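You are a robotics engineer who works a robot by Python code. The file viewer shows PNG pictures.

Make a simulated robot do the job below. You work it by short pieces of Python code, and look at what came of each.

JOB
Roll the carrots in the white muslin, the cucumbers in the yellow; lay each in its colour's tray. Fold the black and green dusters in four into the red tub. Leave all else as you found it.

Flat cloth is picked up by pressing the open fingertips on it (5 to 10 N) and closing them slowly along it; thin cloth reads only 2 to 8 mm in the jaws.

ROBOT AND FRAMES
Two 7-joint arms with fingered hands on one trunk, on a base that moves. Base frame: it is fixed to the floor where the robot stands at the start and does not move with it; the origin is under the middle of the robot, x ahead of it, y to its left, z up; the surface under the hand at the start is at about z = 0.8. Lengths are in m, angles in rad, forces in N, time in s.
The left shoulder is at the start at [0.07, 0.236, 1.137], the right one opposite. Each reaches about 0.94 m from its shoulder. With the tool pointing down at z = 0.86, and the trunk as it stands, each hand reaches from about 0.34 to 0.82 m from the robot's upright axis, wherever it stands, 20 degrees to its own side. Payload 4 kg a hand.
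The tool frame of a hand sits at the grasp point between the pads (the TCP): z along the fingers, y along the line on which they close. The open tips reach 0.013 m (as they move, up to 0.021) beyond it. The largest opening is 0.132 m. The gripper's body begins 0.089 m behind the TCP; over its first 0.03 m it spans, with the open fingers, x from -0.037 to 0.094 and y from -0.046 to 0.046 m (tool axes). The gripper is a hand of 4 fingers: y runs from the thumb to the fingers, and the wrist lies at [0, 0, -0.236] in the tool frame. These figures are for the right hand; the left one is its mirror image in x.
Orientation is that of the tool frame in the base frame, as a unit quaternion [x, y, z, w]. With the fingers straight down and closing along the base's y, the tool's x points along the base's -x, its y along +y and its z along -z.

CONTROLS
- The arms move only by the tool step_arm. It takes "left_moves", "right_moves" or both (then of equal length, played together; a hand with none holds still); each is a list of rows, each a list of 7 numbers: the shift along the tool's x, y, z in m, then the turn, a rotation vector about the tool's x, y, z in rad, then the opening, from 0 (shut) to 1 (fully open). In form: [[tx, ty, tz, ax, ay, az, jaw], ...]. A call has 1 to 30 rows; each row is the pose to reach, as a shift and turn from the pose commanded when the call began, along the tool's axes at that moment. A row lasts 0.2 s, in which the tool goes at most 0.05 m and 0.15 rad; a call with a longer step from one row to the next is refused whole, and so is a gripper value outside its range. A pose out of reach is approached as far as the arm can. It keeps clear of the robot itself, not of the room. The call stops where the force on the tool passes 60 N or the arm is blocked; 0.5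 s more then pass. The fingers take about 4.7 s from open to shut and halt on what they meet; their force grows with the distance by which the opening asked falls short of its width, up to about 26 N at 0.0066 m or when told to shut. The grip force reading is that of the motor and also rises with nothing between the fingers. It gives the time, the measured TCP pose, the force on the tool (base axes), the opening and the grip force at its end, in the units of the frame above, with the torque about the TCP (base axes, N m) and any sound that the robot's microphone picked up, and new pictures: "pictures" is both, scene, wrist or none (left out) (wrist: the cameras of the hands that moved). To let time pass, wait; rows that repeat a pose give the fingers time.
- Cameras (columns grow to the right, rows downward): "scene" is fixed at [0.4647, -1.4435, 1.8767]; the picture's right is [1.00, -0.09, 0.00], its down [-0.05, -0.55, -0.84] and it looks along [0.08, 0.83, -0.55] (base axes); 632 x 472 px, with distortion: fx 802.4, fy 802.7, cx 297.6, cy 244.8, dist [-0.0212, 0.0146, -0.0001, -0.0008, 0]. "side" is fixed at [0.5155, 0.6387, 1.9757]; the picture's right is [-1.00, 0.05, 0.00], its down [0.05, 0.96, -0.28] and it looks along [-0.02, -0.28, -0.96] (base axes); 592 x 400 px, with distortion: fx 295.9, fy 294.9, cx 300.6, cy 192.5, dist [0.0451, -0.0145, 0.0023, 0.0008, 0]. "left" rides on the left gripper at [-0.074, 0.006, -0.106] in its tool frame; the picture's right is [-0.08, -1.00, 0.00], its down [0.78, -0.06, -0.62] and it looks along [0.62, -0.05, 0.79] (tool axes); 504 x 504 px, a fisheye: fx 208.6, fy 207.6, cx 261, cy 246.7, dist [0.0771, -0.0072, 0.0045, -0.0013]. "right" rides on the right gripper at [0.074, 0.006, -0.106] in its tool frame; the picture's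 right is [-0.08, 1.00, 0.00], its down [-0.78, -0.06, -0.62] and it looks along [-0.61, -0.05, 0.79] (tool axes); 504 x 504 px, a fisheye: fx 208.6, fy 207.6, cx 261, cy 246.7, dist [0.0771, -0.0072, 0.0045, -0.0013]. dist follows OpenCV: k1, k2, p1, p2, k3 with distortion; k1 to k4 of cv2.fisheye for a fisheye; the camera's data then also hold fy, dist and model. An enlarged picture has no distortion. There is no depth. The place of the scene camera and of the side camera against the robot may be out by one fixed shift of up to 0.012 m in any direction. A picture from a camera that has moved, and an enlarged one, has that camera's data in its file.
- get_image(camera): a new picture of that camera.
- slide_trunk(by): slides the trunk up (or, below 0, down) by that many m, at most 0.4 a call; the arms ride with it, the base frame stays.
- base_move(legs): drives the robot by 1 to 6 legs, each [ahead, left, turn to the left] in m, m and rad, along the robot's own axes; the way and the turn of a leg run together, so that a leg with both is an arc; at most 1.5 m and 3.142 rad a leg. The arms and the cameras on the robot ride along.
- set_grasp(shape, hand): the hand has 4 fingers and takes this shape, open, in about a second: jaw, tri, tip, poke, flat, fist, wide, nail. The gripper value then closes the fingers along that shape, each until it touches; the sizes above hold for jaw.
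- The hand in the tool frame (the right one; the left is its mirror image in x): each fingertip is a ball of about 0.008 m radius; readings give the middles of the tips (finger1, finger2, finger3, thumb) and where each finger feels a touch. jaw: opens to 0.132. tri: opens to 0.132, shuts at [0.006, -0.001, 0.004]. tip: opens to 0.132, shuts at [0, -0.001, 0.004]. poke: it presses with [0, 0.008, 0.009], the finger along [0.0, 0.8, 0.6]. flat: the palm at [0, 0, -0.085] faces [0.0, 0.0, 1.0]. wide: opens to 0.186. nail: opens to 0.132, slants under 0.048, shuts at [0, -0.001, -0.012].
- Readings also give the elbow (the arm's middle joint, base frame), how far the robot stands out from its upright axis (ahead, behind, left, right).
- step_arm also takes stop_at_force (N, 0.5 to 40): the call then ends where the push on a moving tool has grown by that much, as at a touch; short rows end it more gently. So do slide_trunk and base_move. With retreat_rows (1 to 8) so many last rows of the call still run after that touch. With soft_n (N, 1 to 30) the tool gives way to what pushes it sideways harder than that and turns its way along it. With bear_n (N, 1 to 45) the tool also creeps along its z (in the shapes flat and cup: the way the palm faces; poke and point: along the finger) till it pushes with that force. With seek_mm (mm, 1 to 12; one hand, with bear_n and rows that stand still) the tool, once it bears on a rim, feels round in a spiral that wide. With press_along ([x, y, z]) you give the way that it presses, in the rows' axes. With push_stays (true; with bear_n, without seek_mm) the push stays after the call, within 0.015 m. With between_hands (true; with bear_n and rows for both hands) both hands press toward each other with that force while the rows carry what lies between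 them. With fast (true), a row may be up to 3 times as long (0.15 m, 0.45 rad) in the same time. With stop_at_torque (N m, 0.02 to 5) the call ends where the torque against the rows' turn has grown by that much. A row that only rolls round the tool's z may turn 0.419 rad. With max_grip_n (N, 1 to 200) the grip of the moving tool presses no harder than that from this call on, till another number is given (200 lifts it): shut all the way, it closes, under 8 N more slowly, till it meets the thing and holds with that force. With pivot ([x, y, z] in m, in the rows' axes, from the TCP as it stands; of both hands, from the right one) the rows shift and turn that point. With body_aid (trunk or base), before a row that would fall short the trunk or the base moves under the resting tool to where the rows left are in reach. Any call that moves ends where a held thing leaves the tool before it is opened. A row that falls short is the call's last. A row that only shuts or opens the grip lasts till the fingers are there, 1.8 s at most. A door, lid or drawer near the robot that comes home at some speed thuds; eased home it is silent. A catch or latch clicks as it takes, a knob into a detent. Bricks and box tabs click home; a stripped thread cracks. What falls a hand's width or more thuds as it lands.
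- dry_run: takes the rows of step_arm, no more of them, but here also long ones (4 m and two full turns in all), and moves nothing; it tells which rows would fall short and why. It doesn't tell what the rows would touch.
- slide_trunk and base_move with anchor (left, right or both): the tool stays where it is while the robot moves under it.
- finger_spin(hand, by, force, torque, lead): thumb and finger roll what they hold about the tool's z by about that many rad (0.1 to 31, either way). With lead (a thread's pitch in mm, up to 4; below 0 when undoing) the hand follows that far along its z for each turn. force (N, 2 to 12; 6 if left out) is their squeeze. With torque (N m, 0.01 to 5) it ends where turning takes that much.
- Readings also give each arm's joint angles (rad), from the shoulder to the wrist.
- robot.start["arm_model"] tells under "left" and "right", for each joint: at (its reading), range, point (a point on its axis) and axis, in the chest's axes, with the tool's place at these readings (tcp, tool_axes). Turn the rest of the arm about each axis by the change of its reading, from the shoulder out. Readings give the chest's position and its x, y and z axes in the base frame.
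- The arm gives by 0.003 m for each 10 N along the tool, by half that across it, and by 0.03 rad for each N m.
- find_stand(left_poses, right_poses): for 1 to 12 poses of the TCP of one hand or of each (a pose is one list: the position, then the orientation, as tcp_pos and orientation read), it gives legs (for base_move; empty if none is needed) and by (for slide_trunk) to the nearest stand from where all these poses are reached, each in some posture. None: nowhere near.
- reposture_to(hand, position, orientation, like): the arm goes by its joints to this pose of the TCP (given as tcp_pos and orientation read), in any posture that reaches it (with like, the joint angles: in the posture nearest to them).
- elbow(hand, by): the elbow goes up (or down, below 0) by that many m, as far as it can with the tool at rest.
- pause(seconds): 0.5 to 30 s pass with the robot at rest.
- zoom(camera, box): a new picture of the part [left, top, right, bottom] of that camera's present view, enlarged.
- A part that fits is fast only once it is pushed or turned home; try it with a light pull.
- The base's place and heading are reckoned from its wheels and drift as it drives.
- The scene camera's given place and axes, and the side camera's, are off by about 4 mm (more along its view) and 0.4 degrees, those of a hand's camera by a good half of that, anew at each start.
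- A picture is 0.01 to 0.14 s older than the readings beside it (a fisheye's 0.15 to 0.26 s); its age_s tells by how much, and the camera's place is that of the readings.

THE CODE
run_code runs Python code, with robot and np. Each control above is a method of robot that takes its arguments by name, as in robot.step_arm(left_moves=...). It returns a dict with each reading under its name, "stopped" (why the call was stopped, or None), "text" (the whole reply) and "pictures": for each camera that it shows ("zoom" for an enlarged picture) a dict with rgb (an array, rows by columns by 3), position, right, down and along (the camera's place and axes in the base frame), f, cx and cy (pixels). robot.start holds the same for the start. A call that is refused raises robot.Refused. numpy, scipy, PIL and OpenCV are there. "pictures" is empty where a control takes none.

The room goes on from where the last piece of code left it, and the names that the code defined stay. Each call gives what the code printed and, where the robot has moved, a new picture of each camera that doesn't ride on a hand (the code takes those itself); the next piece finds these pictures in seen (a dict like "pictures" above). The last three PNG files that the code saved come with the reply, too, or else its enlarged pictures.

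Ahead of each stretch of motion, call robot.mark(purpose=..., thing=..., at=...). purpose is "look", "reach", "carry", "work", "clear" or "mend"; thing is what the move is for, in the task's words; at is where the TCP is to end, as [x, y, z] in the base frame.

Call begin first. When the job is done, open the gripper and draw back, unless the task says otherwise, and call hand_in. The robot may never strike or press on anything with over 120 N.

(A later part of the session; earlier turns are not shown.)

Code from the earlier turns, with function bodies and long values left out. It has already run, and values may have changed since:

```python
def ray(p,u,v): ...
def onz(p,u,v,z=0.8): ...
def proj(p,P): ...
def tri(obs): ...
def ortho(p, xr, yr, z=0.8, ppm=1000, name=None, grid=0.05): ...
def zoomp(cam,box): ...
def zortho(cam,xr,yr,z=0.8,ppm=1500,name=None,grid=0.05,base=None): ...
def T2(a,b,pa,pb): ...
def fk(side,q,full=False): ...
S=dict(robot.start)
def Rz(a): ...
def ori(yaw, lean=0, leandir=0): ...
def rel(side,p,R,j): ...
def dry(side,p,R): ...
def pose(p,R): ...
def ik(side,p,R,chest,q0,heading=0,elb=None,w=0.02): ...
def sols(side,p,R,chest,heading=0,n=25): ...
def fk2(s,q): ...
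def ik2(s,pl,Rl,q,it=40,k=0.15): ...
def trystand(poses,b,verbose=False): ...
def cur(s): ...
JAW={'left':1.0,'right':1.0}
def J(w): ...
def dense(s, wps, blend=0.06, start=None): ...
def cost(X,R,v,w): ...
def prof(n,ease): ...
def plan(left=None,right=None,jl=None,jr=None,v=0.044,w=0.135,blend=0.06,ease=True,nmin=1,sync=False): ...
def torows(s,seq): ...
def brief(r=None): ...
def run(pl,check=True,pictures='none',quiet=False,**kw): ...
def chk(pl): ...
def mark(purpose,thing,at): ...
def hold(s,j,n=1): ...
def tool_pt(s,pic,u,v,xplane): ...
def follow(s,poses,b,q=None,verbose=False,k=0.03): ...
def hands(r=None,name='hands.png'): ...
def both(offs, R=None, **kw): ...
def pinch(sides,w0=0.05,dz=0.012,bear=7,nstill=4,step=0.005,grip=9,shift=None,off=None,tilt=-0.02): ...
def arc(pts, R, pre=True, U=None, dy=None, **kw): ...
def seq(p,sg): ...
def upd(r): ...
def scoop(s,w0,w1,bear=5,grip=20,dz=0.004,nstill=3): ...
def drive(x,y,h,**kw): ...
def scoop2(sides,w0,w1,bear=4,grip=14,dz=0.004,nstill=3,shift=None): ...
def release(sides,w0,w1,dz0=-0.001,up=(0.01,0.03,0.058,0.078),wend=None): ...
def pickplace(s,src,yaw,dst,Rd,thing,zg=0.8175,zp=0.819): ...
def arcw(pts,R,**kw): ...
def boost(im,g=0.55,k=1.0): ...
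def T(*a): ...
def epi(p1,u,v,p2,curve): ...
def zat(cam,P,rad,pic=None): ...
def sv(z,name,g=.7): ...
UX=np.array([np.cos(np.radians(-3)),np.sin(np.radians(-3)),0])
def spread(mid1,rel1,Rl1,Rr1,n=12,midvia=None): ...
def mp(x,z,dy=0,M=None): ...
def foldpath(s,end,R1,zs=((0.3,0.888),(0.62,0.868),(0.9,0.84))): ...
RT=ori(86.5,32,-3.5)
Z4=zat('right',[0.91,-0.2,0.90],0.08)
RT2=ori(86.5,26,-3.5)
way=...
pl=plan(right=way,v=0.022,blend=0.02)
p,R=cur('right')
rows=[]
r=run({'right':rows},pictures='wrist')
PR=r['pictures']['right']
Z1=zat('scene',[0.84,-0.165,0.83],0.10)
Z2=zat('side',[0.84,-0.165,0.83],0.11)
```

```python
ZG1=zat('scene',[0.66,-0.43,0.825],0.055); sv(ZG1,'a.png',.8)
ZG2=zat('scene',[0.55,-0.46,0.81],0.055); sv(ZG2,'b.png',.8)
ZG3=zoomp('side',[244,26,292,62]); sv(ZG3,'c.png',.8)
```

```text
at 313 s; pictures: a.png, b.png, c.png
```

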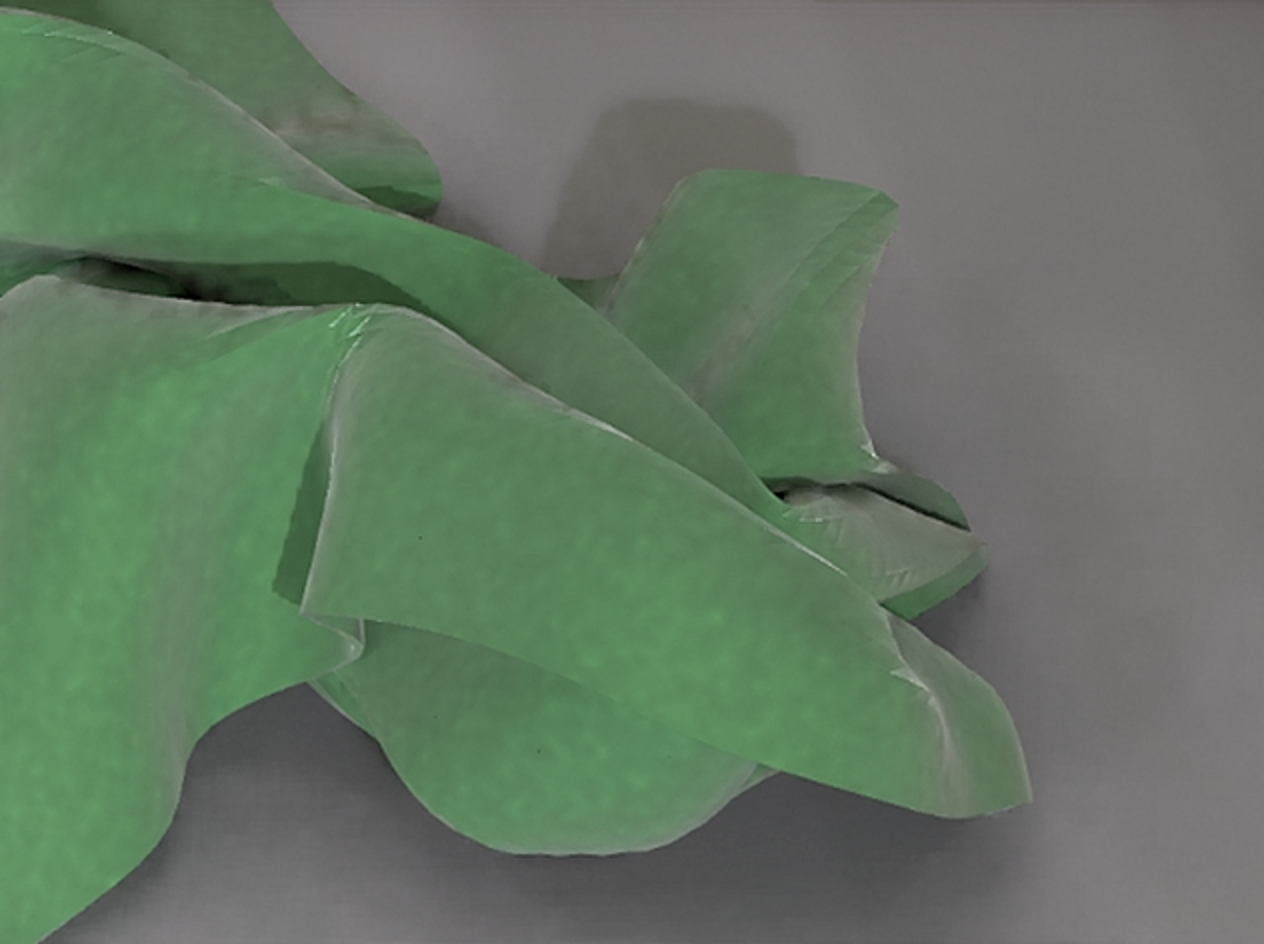

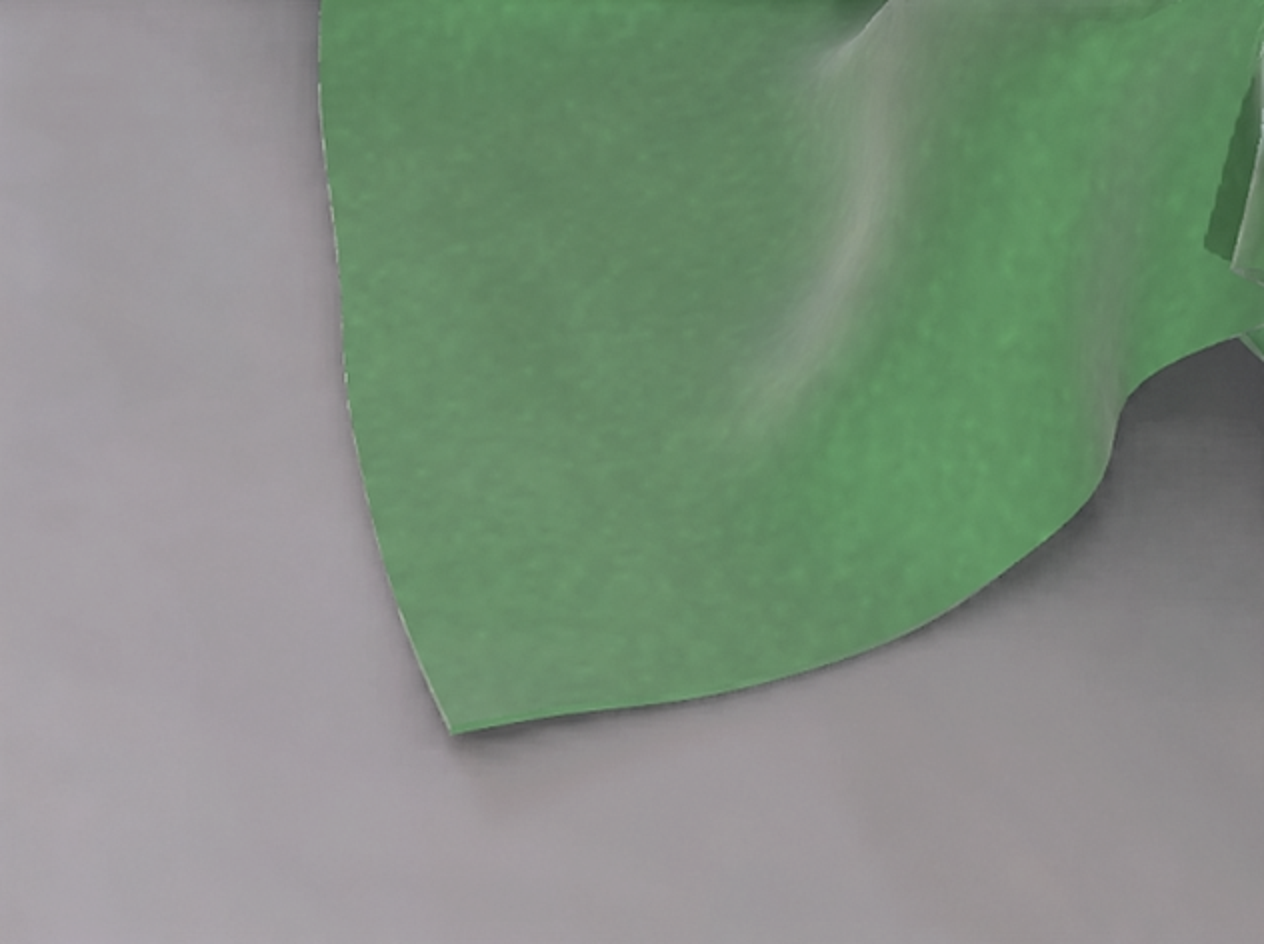

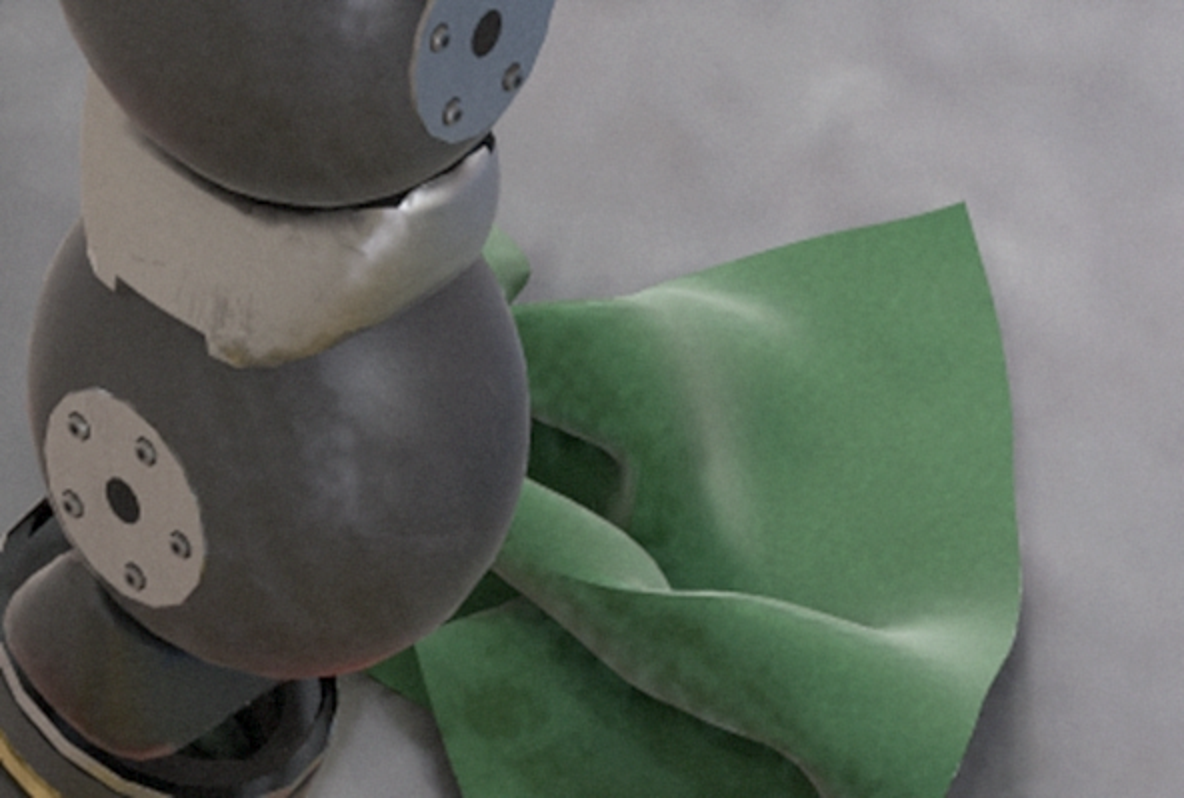

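```python
RG=ori(148)
tgt=(0.551,-0.452,0.842)
mark('reach','green duster',list(tgt))
j0=JAW['right']
way=[((0.66,-0.29,0.925),ori(112,12,-3)),((0.56,-0.44,0.895),ori(146)),(tgt,RG)]
print(follow('right',way,(0.1024,0.117,1.345,-2.9)))
pl=plan(right=way,jr=lambda f:j0+(J(0.032)-j0)*min(1,f*1.3),blend=0.06); print(len(pl['right']))
r=run(pl,pictures='wrist')
PR=r['pictures']['right']; sv(PR,'a.png',.8)
ortho(PR,(0.48,0.64),(-0.54,-0.36),0.803,4500,'b.png',grid=0.02)
print(S['right_fingertips'])
```

```text
(np.float64(0.3943517326455459), np.float64(-0.4010616647182589))
12
t 316.6 stopped None base [0.1024, 0.1171, -0.05] chest z 1.3459
  left [0.503, 0.2928, 0.8798] F [-0.3, 0.7, 0.5] open 0.0451 grip 0.0 elb [0.4619, 0.5572, 1.2931] q [1.433, 0.763, -2.136, 2.3, -1.047, -0.888, -0.152]
  right [0.5525, -0.4522, 0.8416] F [0.1, 0.2, -0.4] open 0.0333 grip 0.1 elb [0.318, -0.43, 1.319] q [1.518, 1.124, -2.175, 1.309, -0.935, 0.138, -2.405]
[[0.0232, 0.0237, 0.0044], [-0.0003, 0.024, 0.0052], [-0.0229, 0.0244, 0.0053], [-0.0005, -0.0261, 0.0037]]
at 317 s; pictures: scene, side, a.png, b.png
```

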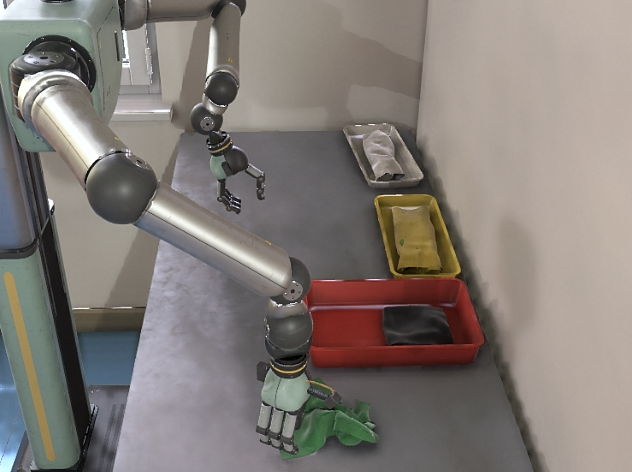

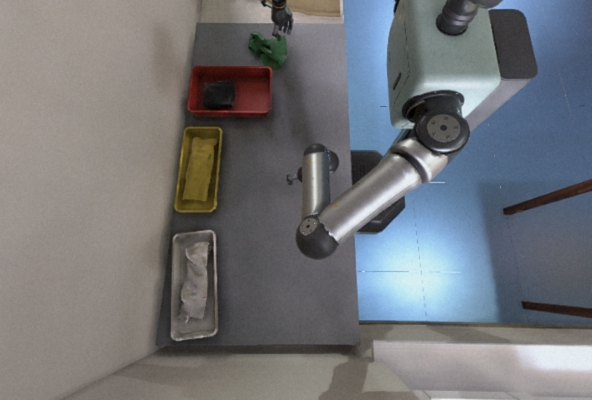

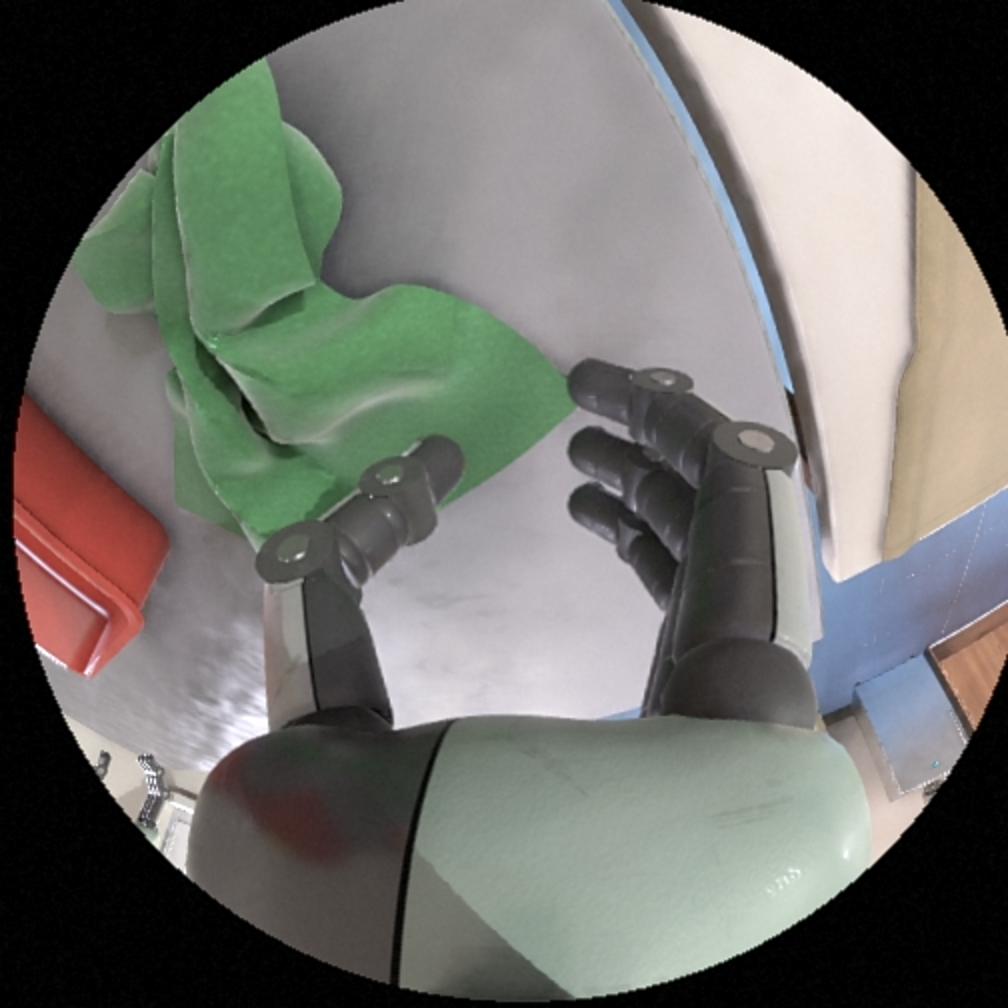

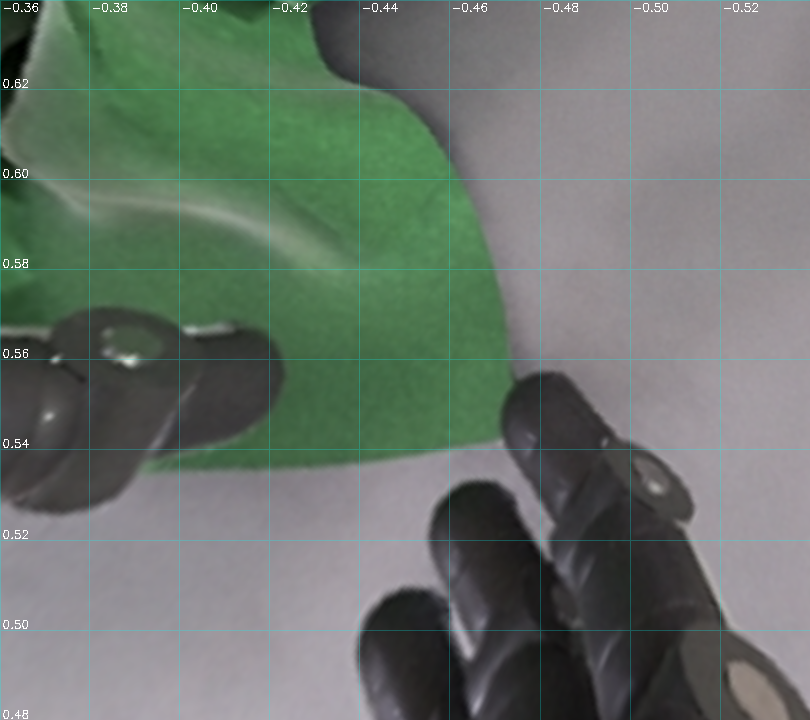

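```python
mark('work','green duster: pinch its corner',[0.569,-0.438,0.816])
r=pinch(['right'],w0=0.033,dz=0.021,bear=7,nstill=5,shift={'right':-0.011},off={'right':(0.007,-0.0115)})
Z4=zat('right',cur('right')[0],0.06); sv(Z4,'b.png',.8)
Z1=zat('scene',[0.57,-0.44,0.815],0.055); sv(Z1,'c.png',.8)
```

```text
t 319.7 stopped None base [0.1024, 0.1171, -0.05] chest z 1.3462
  left [0.5027, 0.2933, 0.8798] F [-0.2, 0.4, 0.7] open 0.0451 grip 0.1 elb [0.4619, 0.5572, 1.2931] q [1.433, 0.763, -2.136, 2.299, -1.045, -0.888, -0.154]
  right [0.57, -0.4367, 0.8151] F [-0.7, -0.8, 7.2] open 0.0115 grip 9.4 elb [0.347, -0.4122, 1.3022] q [1.442, 1.019, -2.164, 1.223, -0.897, 0.145, -2.361]
right [[0.0231, 0.0101, 0.0048], [0.0001, 0.0112, 0.0032], [-0.0229, 0.0098, 0.004], [0.0001, -0.009, 0.0008]]
at 320 s; pictures: scene, side, b.png, c.png
```

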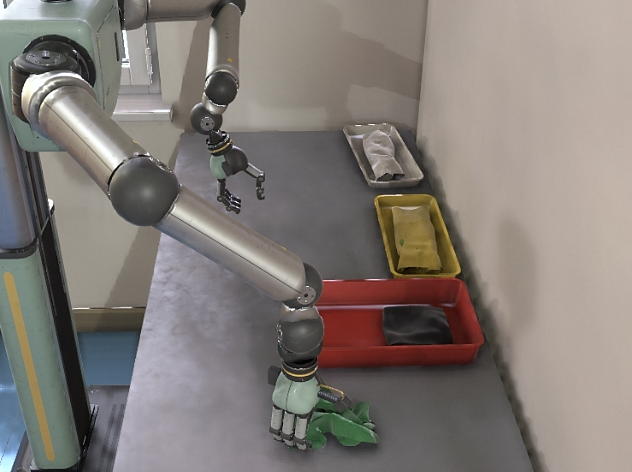

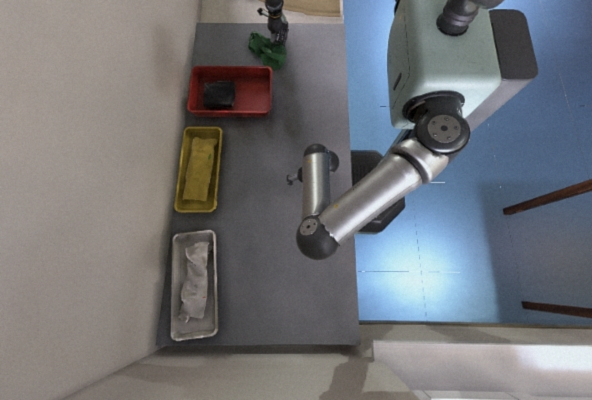

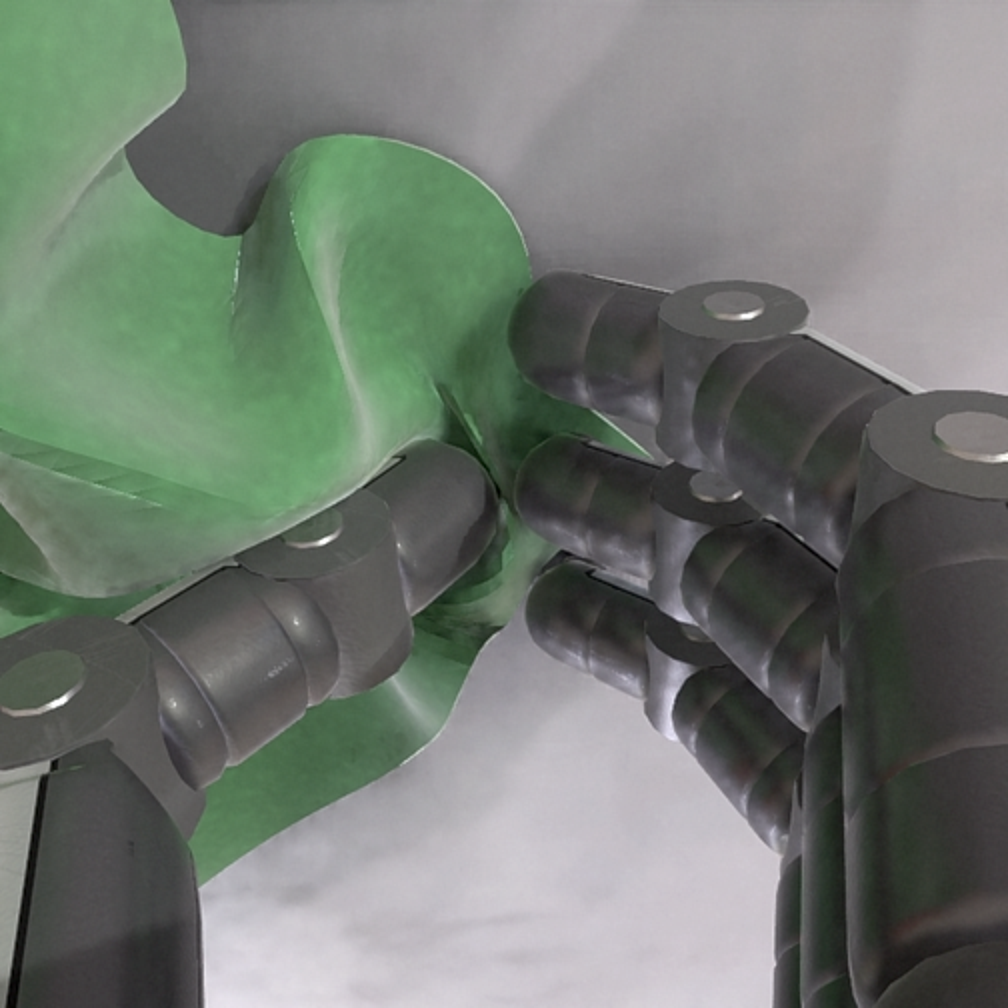

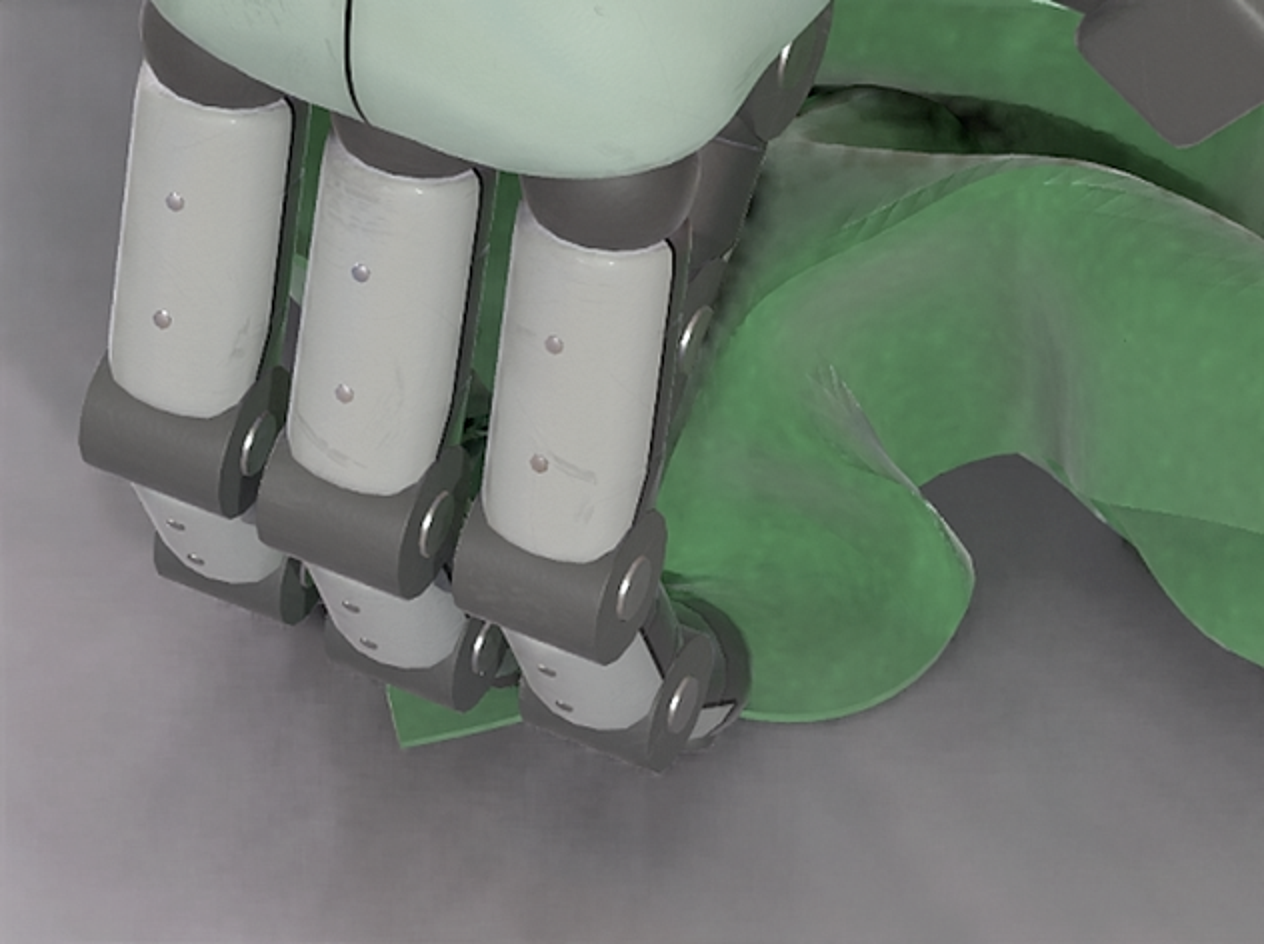

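```python
mark('work','green duster: lift it open by its corner',[0.565,-0.43,0.87])
p,R0=cur('right')
pl={'right':[(p+d,R0,0.0) for d in ([0,0,0.002],[0,0,0.004],[0,0,0.010],[-0.002,0.002,0.025],[-0.005,0.005,0.05])]}
r=run(pl); print(S['right_fingertips'])
Z4=zat('right',cur('right')[0],0.06); sv(Z4,'b.png',.8)
Z1=zat('scene',[0.58,-0.43,0.84],0.075); sv(Z1,'c.png',.8)
```

```text
t 322.0 stopped None base [0.1024, 0.1171, -0.05] chest z 1.3459
  left [0.5033, 0.2928, 0.8798] F [-0.5, 0.2, 0.4] open 0.0451 grip 0.0 elb [0.4619, 0.5572, 1.2931] q [1.433, 0.763, -2.136, 2.3, -1.047, -0.888, -0.154]
  right [0.5649, -0.4321, 0.8625] F [0.0, -0.2, -0.4] open 0.0037 grip 8.8 elb [0.3251, -0.4271, 1.3271] q [1.559, 1.107, -2.145, 1.36, -1.014, 0.099, -2.354]
[[0.0227, 0.0047, 0.0032], [0.0, 0.0112, 0.0059], [-0.022, 0.0047, 0.0029], [-0.0005, -0.0075, 0.0016]]
at 322 s; pictures: scene, side, b.png, c.png
```

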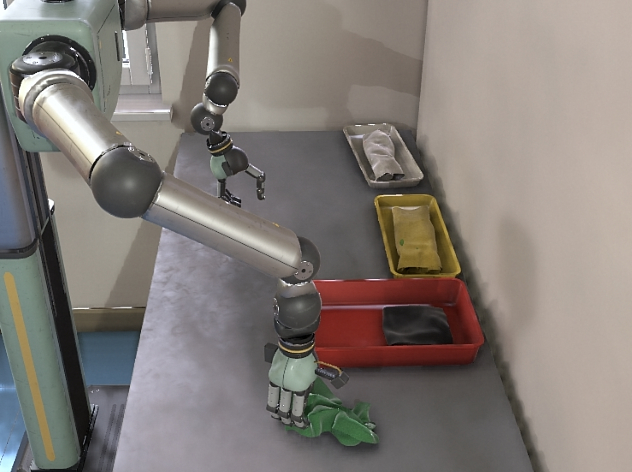

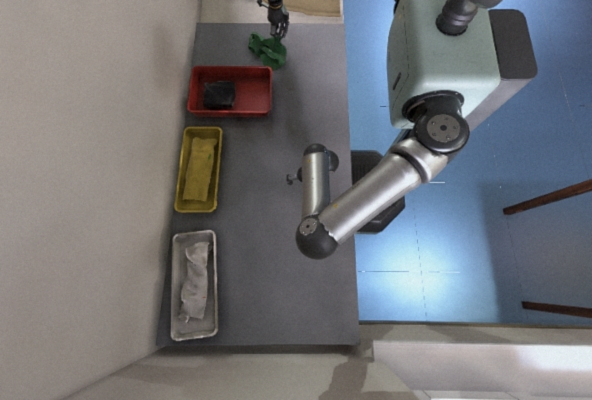

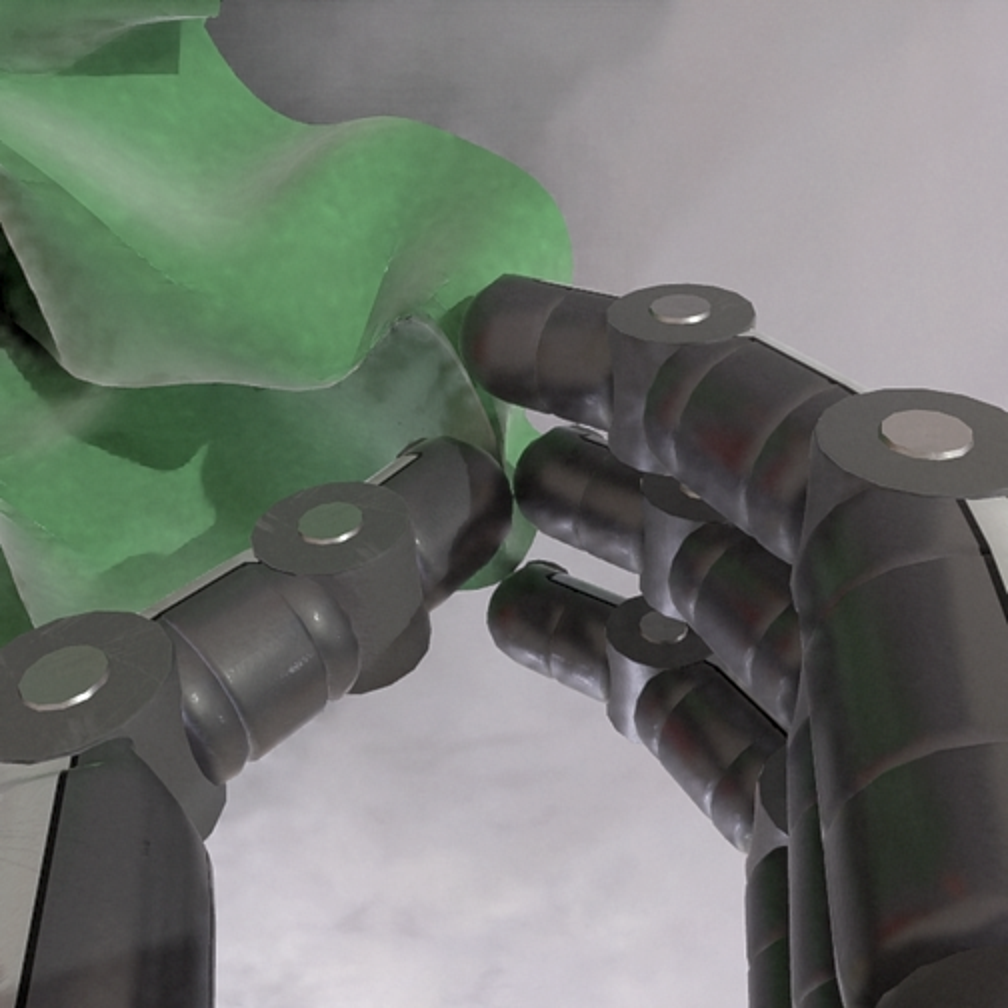

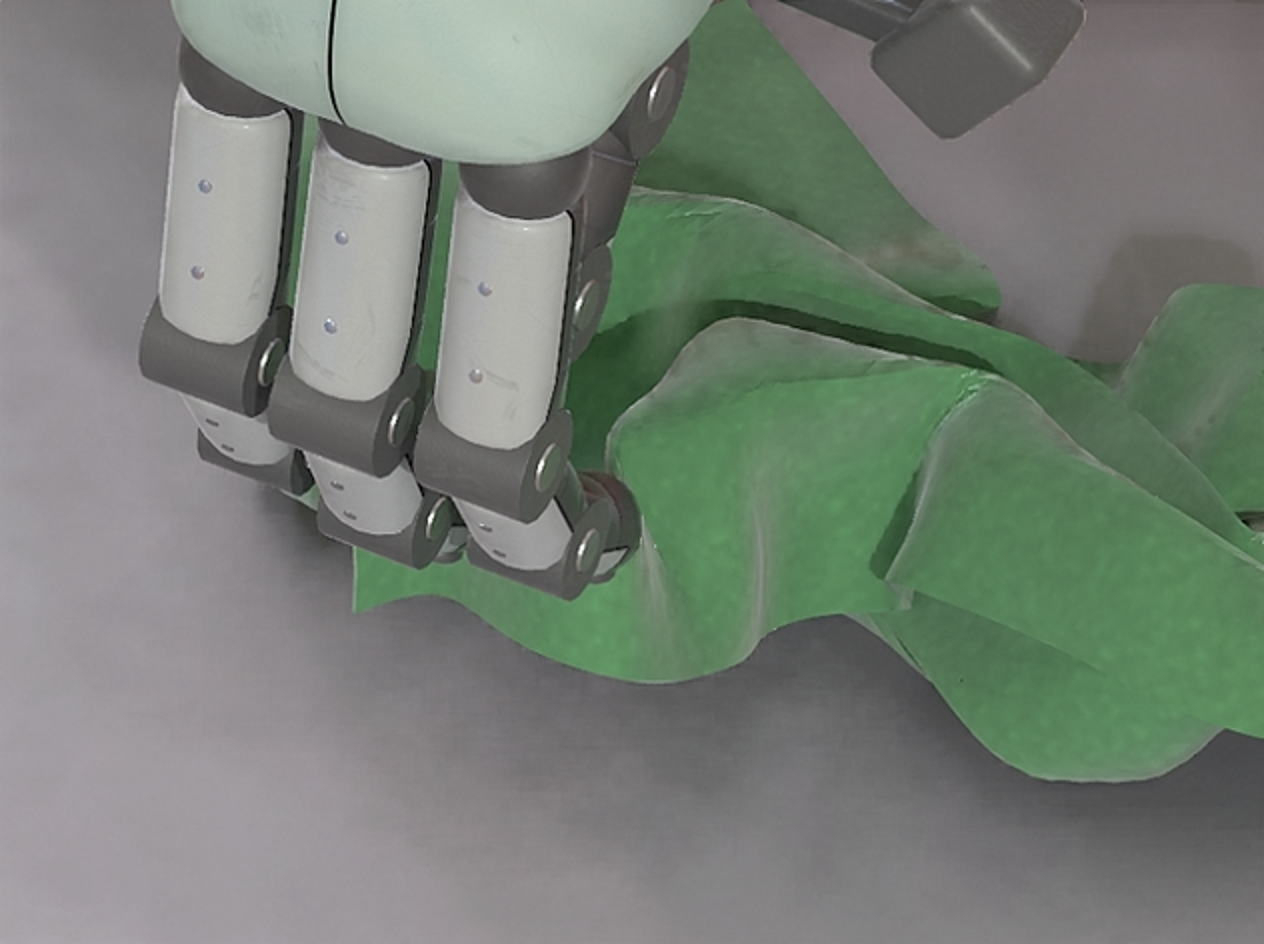

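```python
mark('work','green duster: lift it open by its corner',[0.535,0.02,1.19])
way=[((0.535,-0.41,1.0),ori(140)),((0.49,-0.27,1.15),ori(118)),((0.535,0.02,1.19),ori(87))]
print(follow('right',way,(0.1024,0.117,1.345,-2.9)))
pl=plan(right=way,v=0.032,blend=0.1); print(len(pl['right']))
r=run(pl,pictures='wrist'); print(S['right_fingertips'])
import time; time.sleep(2.2)
H=hands()
Z1=zat('scene',[0.535,0.02,1.0],0.2); sv(Z1,'a.png',.8)
Z2=zat('side',[0.535,0.02,0.98],0.16); sv(Z2,'b.png',.7)
```

```text
(np.float64(0.03076510831918111), np.float64(-0.2220423606604615))
22
t 327.5 stopped None base [0.1024, 0.1171, -0.05] chest z 1.3473
  left [0.5032, 0.2942, 0.8795] F [-0.3, 0.1, 0.5] open 0.0451 grip 0.1 elb [0.4622, 0.5582, 1.293] q [1.429, 0.763, -2.136, 2.297, -1.042, -0.892, -0.159]
  right [0.5349, 0.02, 1.1902] F [-0.4, -0.3, -0.1] open 0.003 grip 9.1 elb [0.4111, -0.2451, 1.5579] q [2.292, 0.41, -1.918, 2.049, -1.223, 0.559, 0.052]
[[0.0227, 0.0047, 0.0032], [0.0, 0.0112, 0.0059], [-0.0233, 0.0043, 0.0032], [0.0004, -0.0065, 0.0013]]
at 331 s; pictures: scene, side, hands.png, a.png, b.png
```

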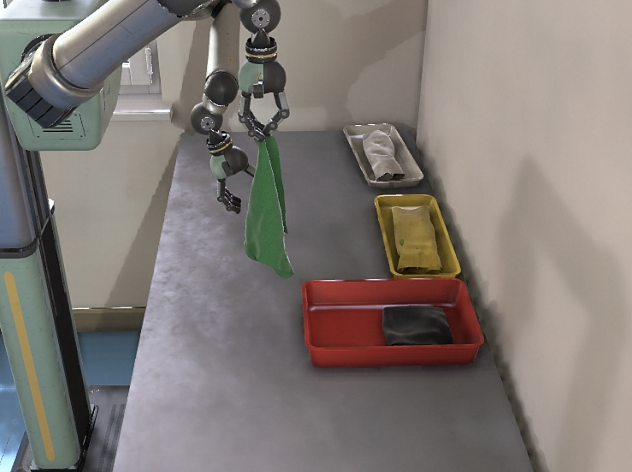

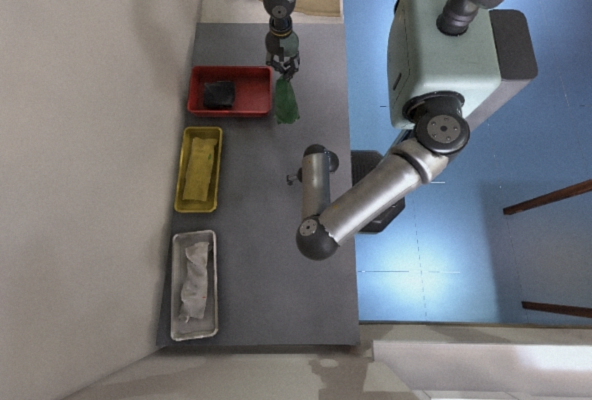

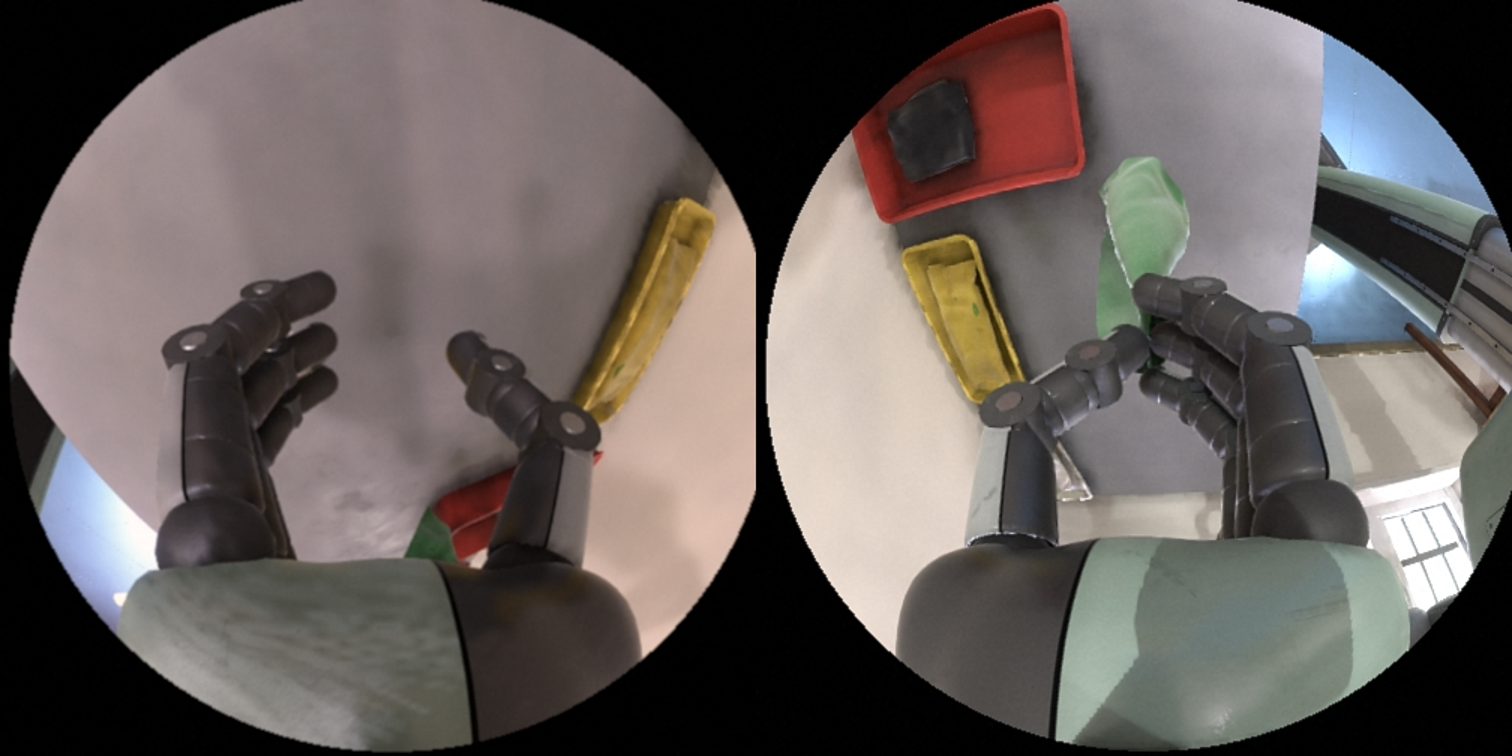

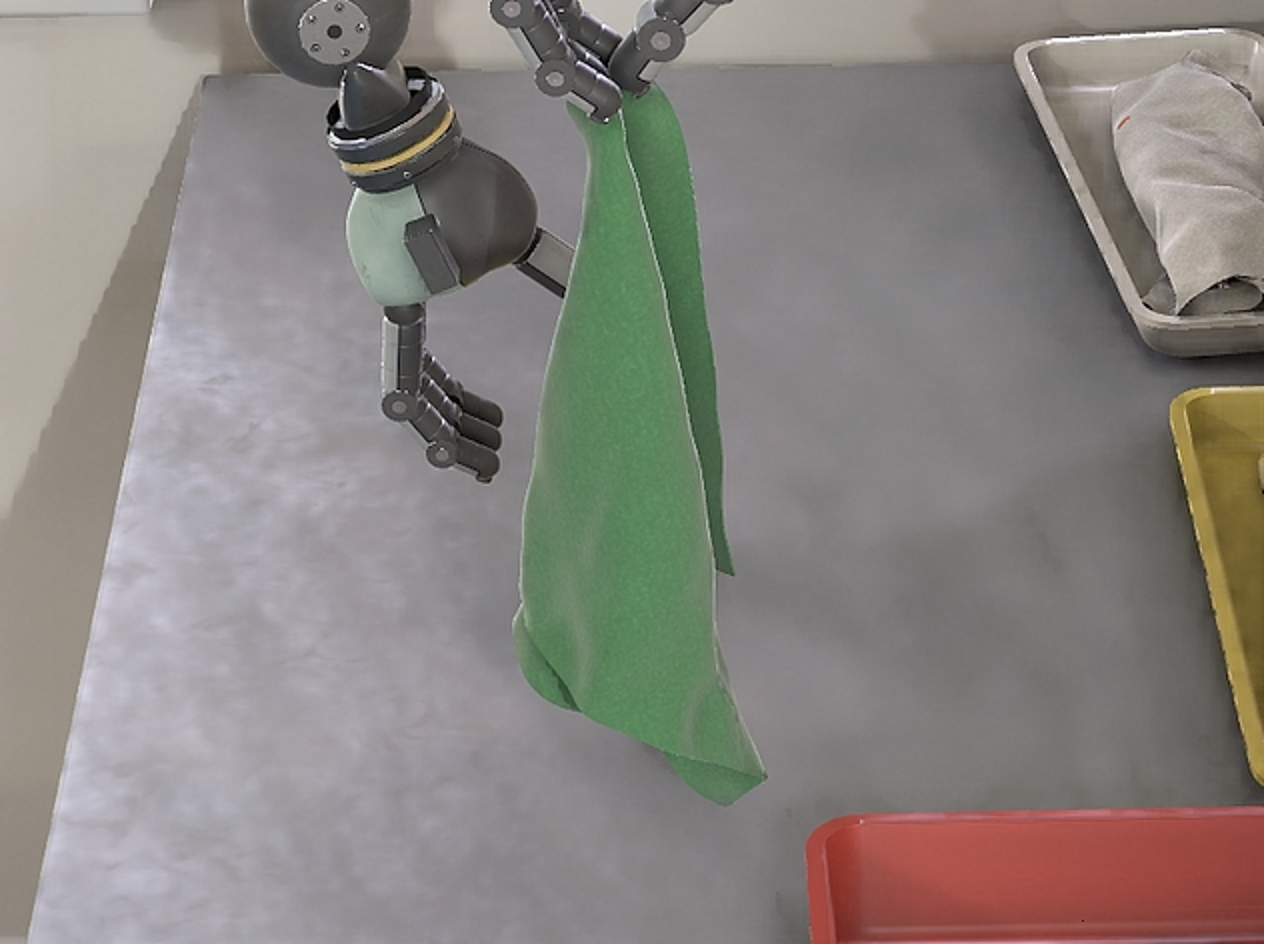

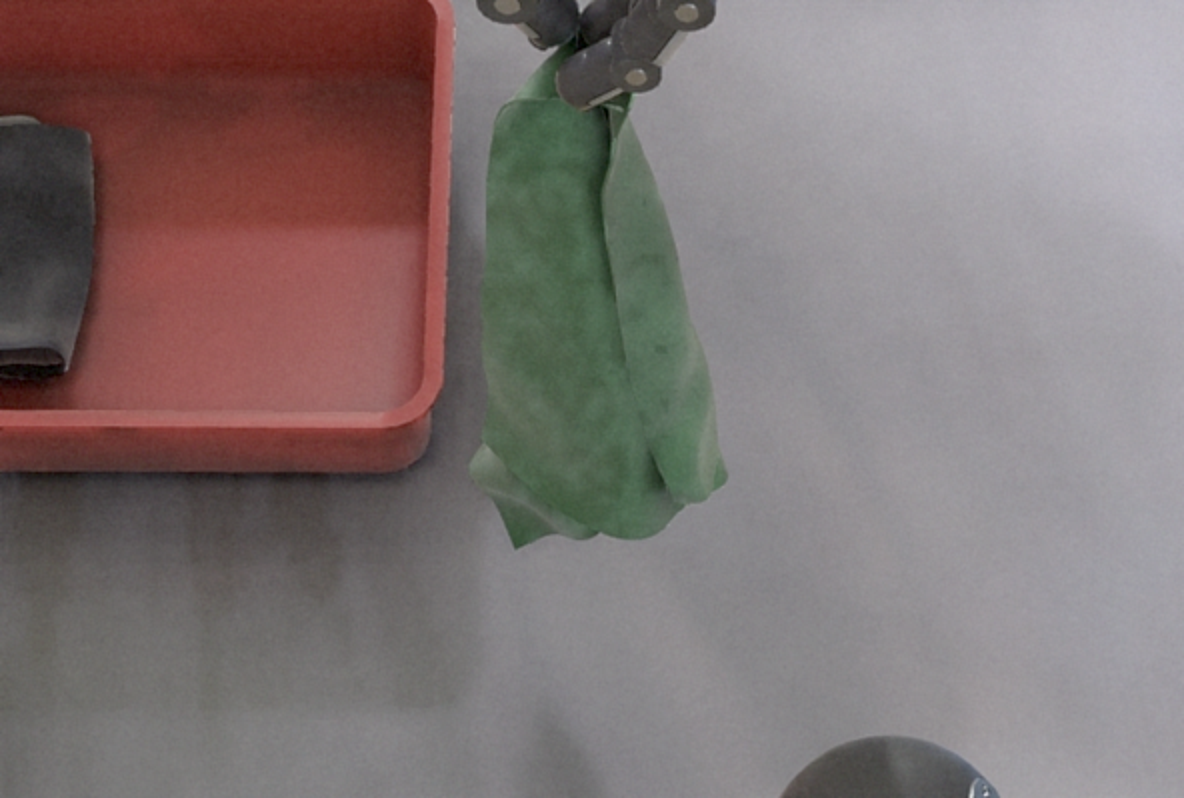

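```python
Z1=zat('scene',[0.55,0.02,0.92],0.10); sv(Z1,'a.png',.8)
Z2=zat('side',[0.545,0.02,0.93],0.08); sv(Z2,'b.png',.7)
Z4=zat('right',[0.545,0.02,0.92],0.10); sv(Z4,'c.png',.9)
```

```text
at 332 s; pictures: a.png, b.png, c.png
```

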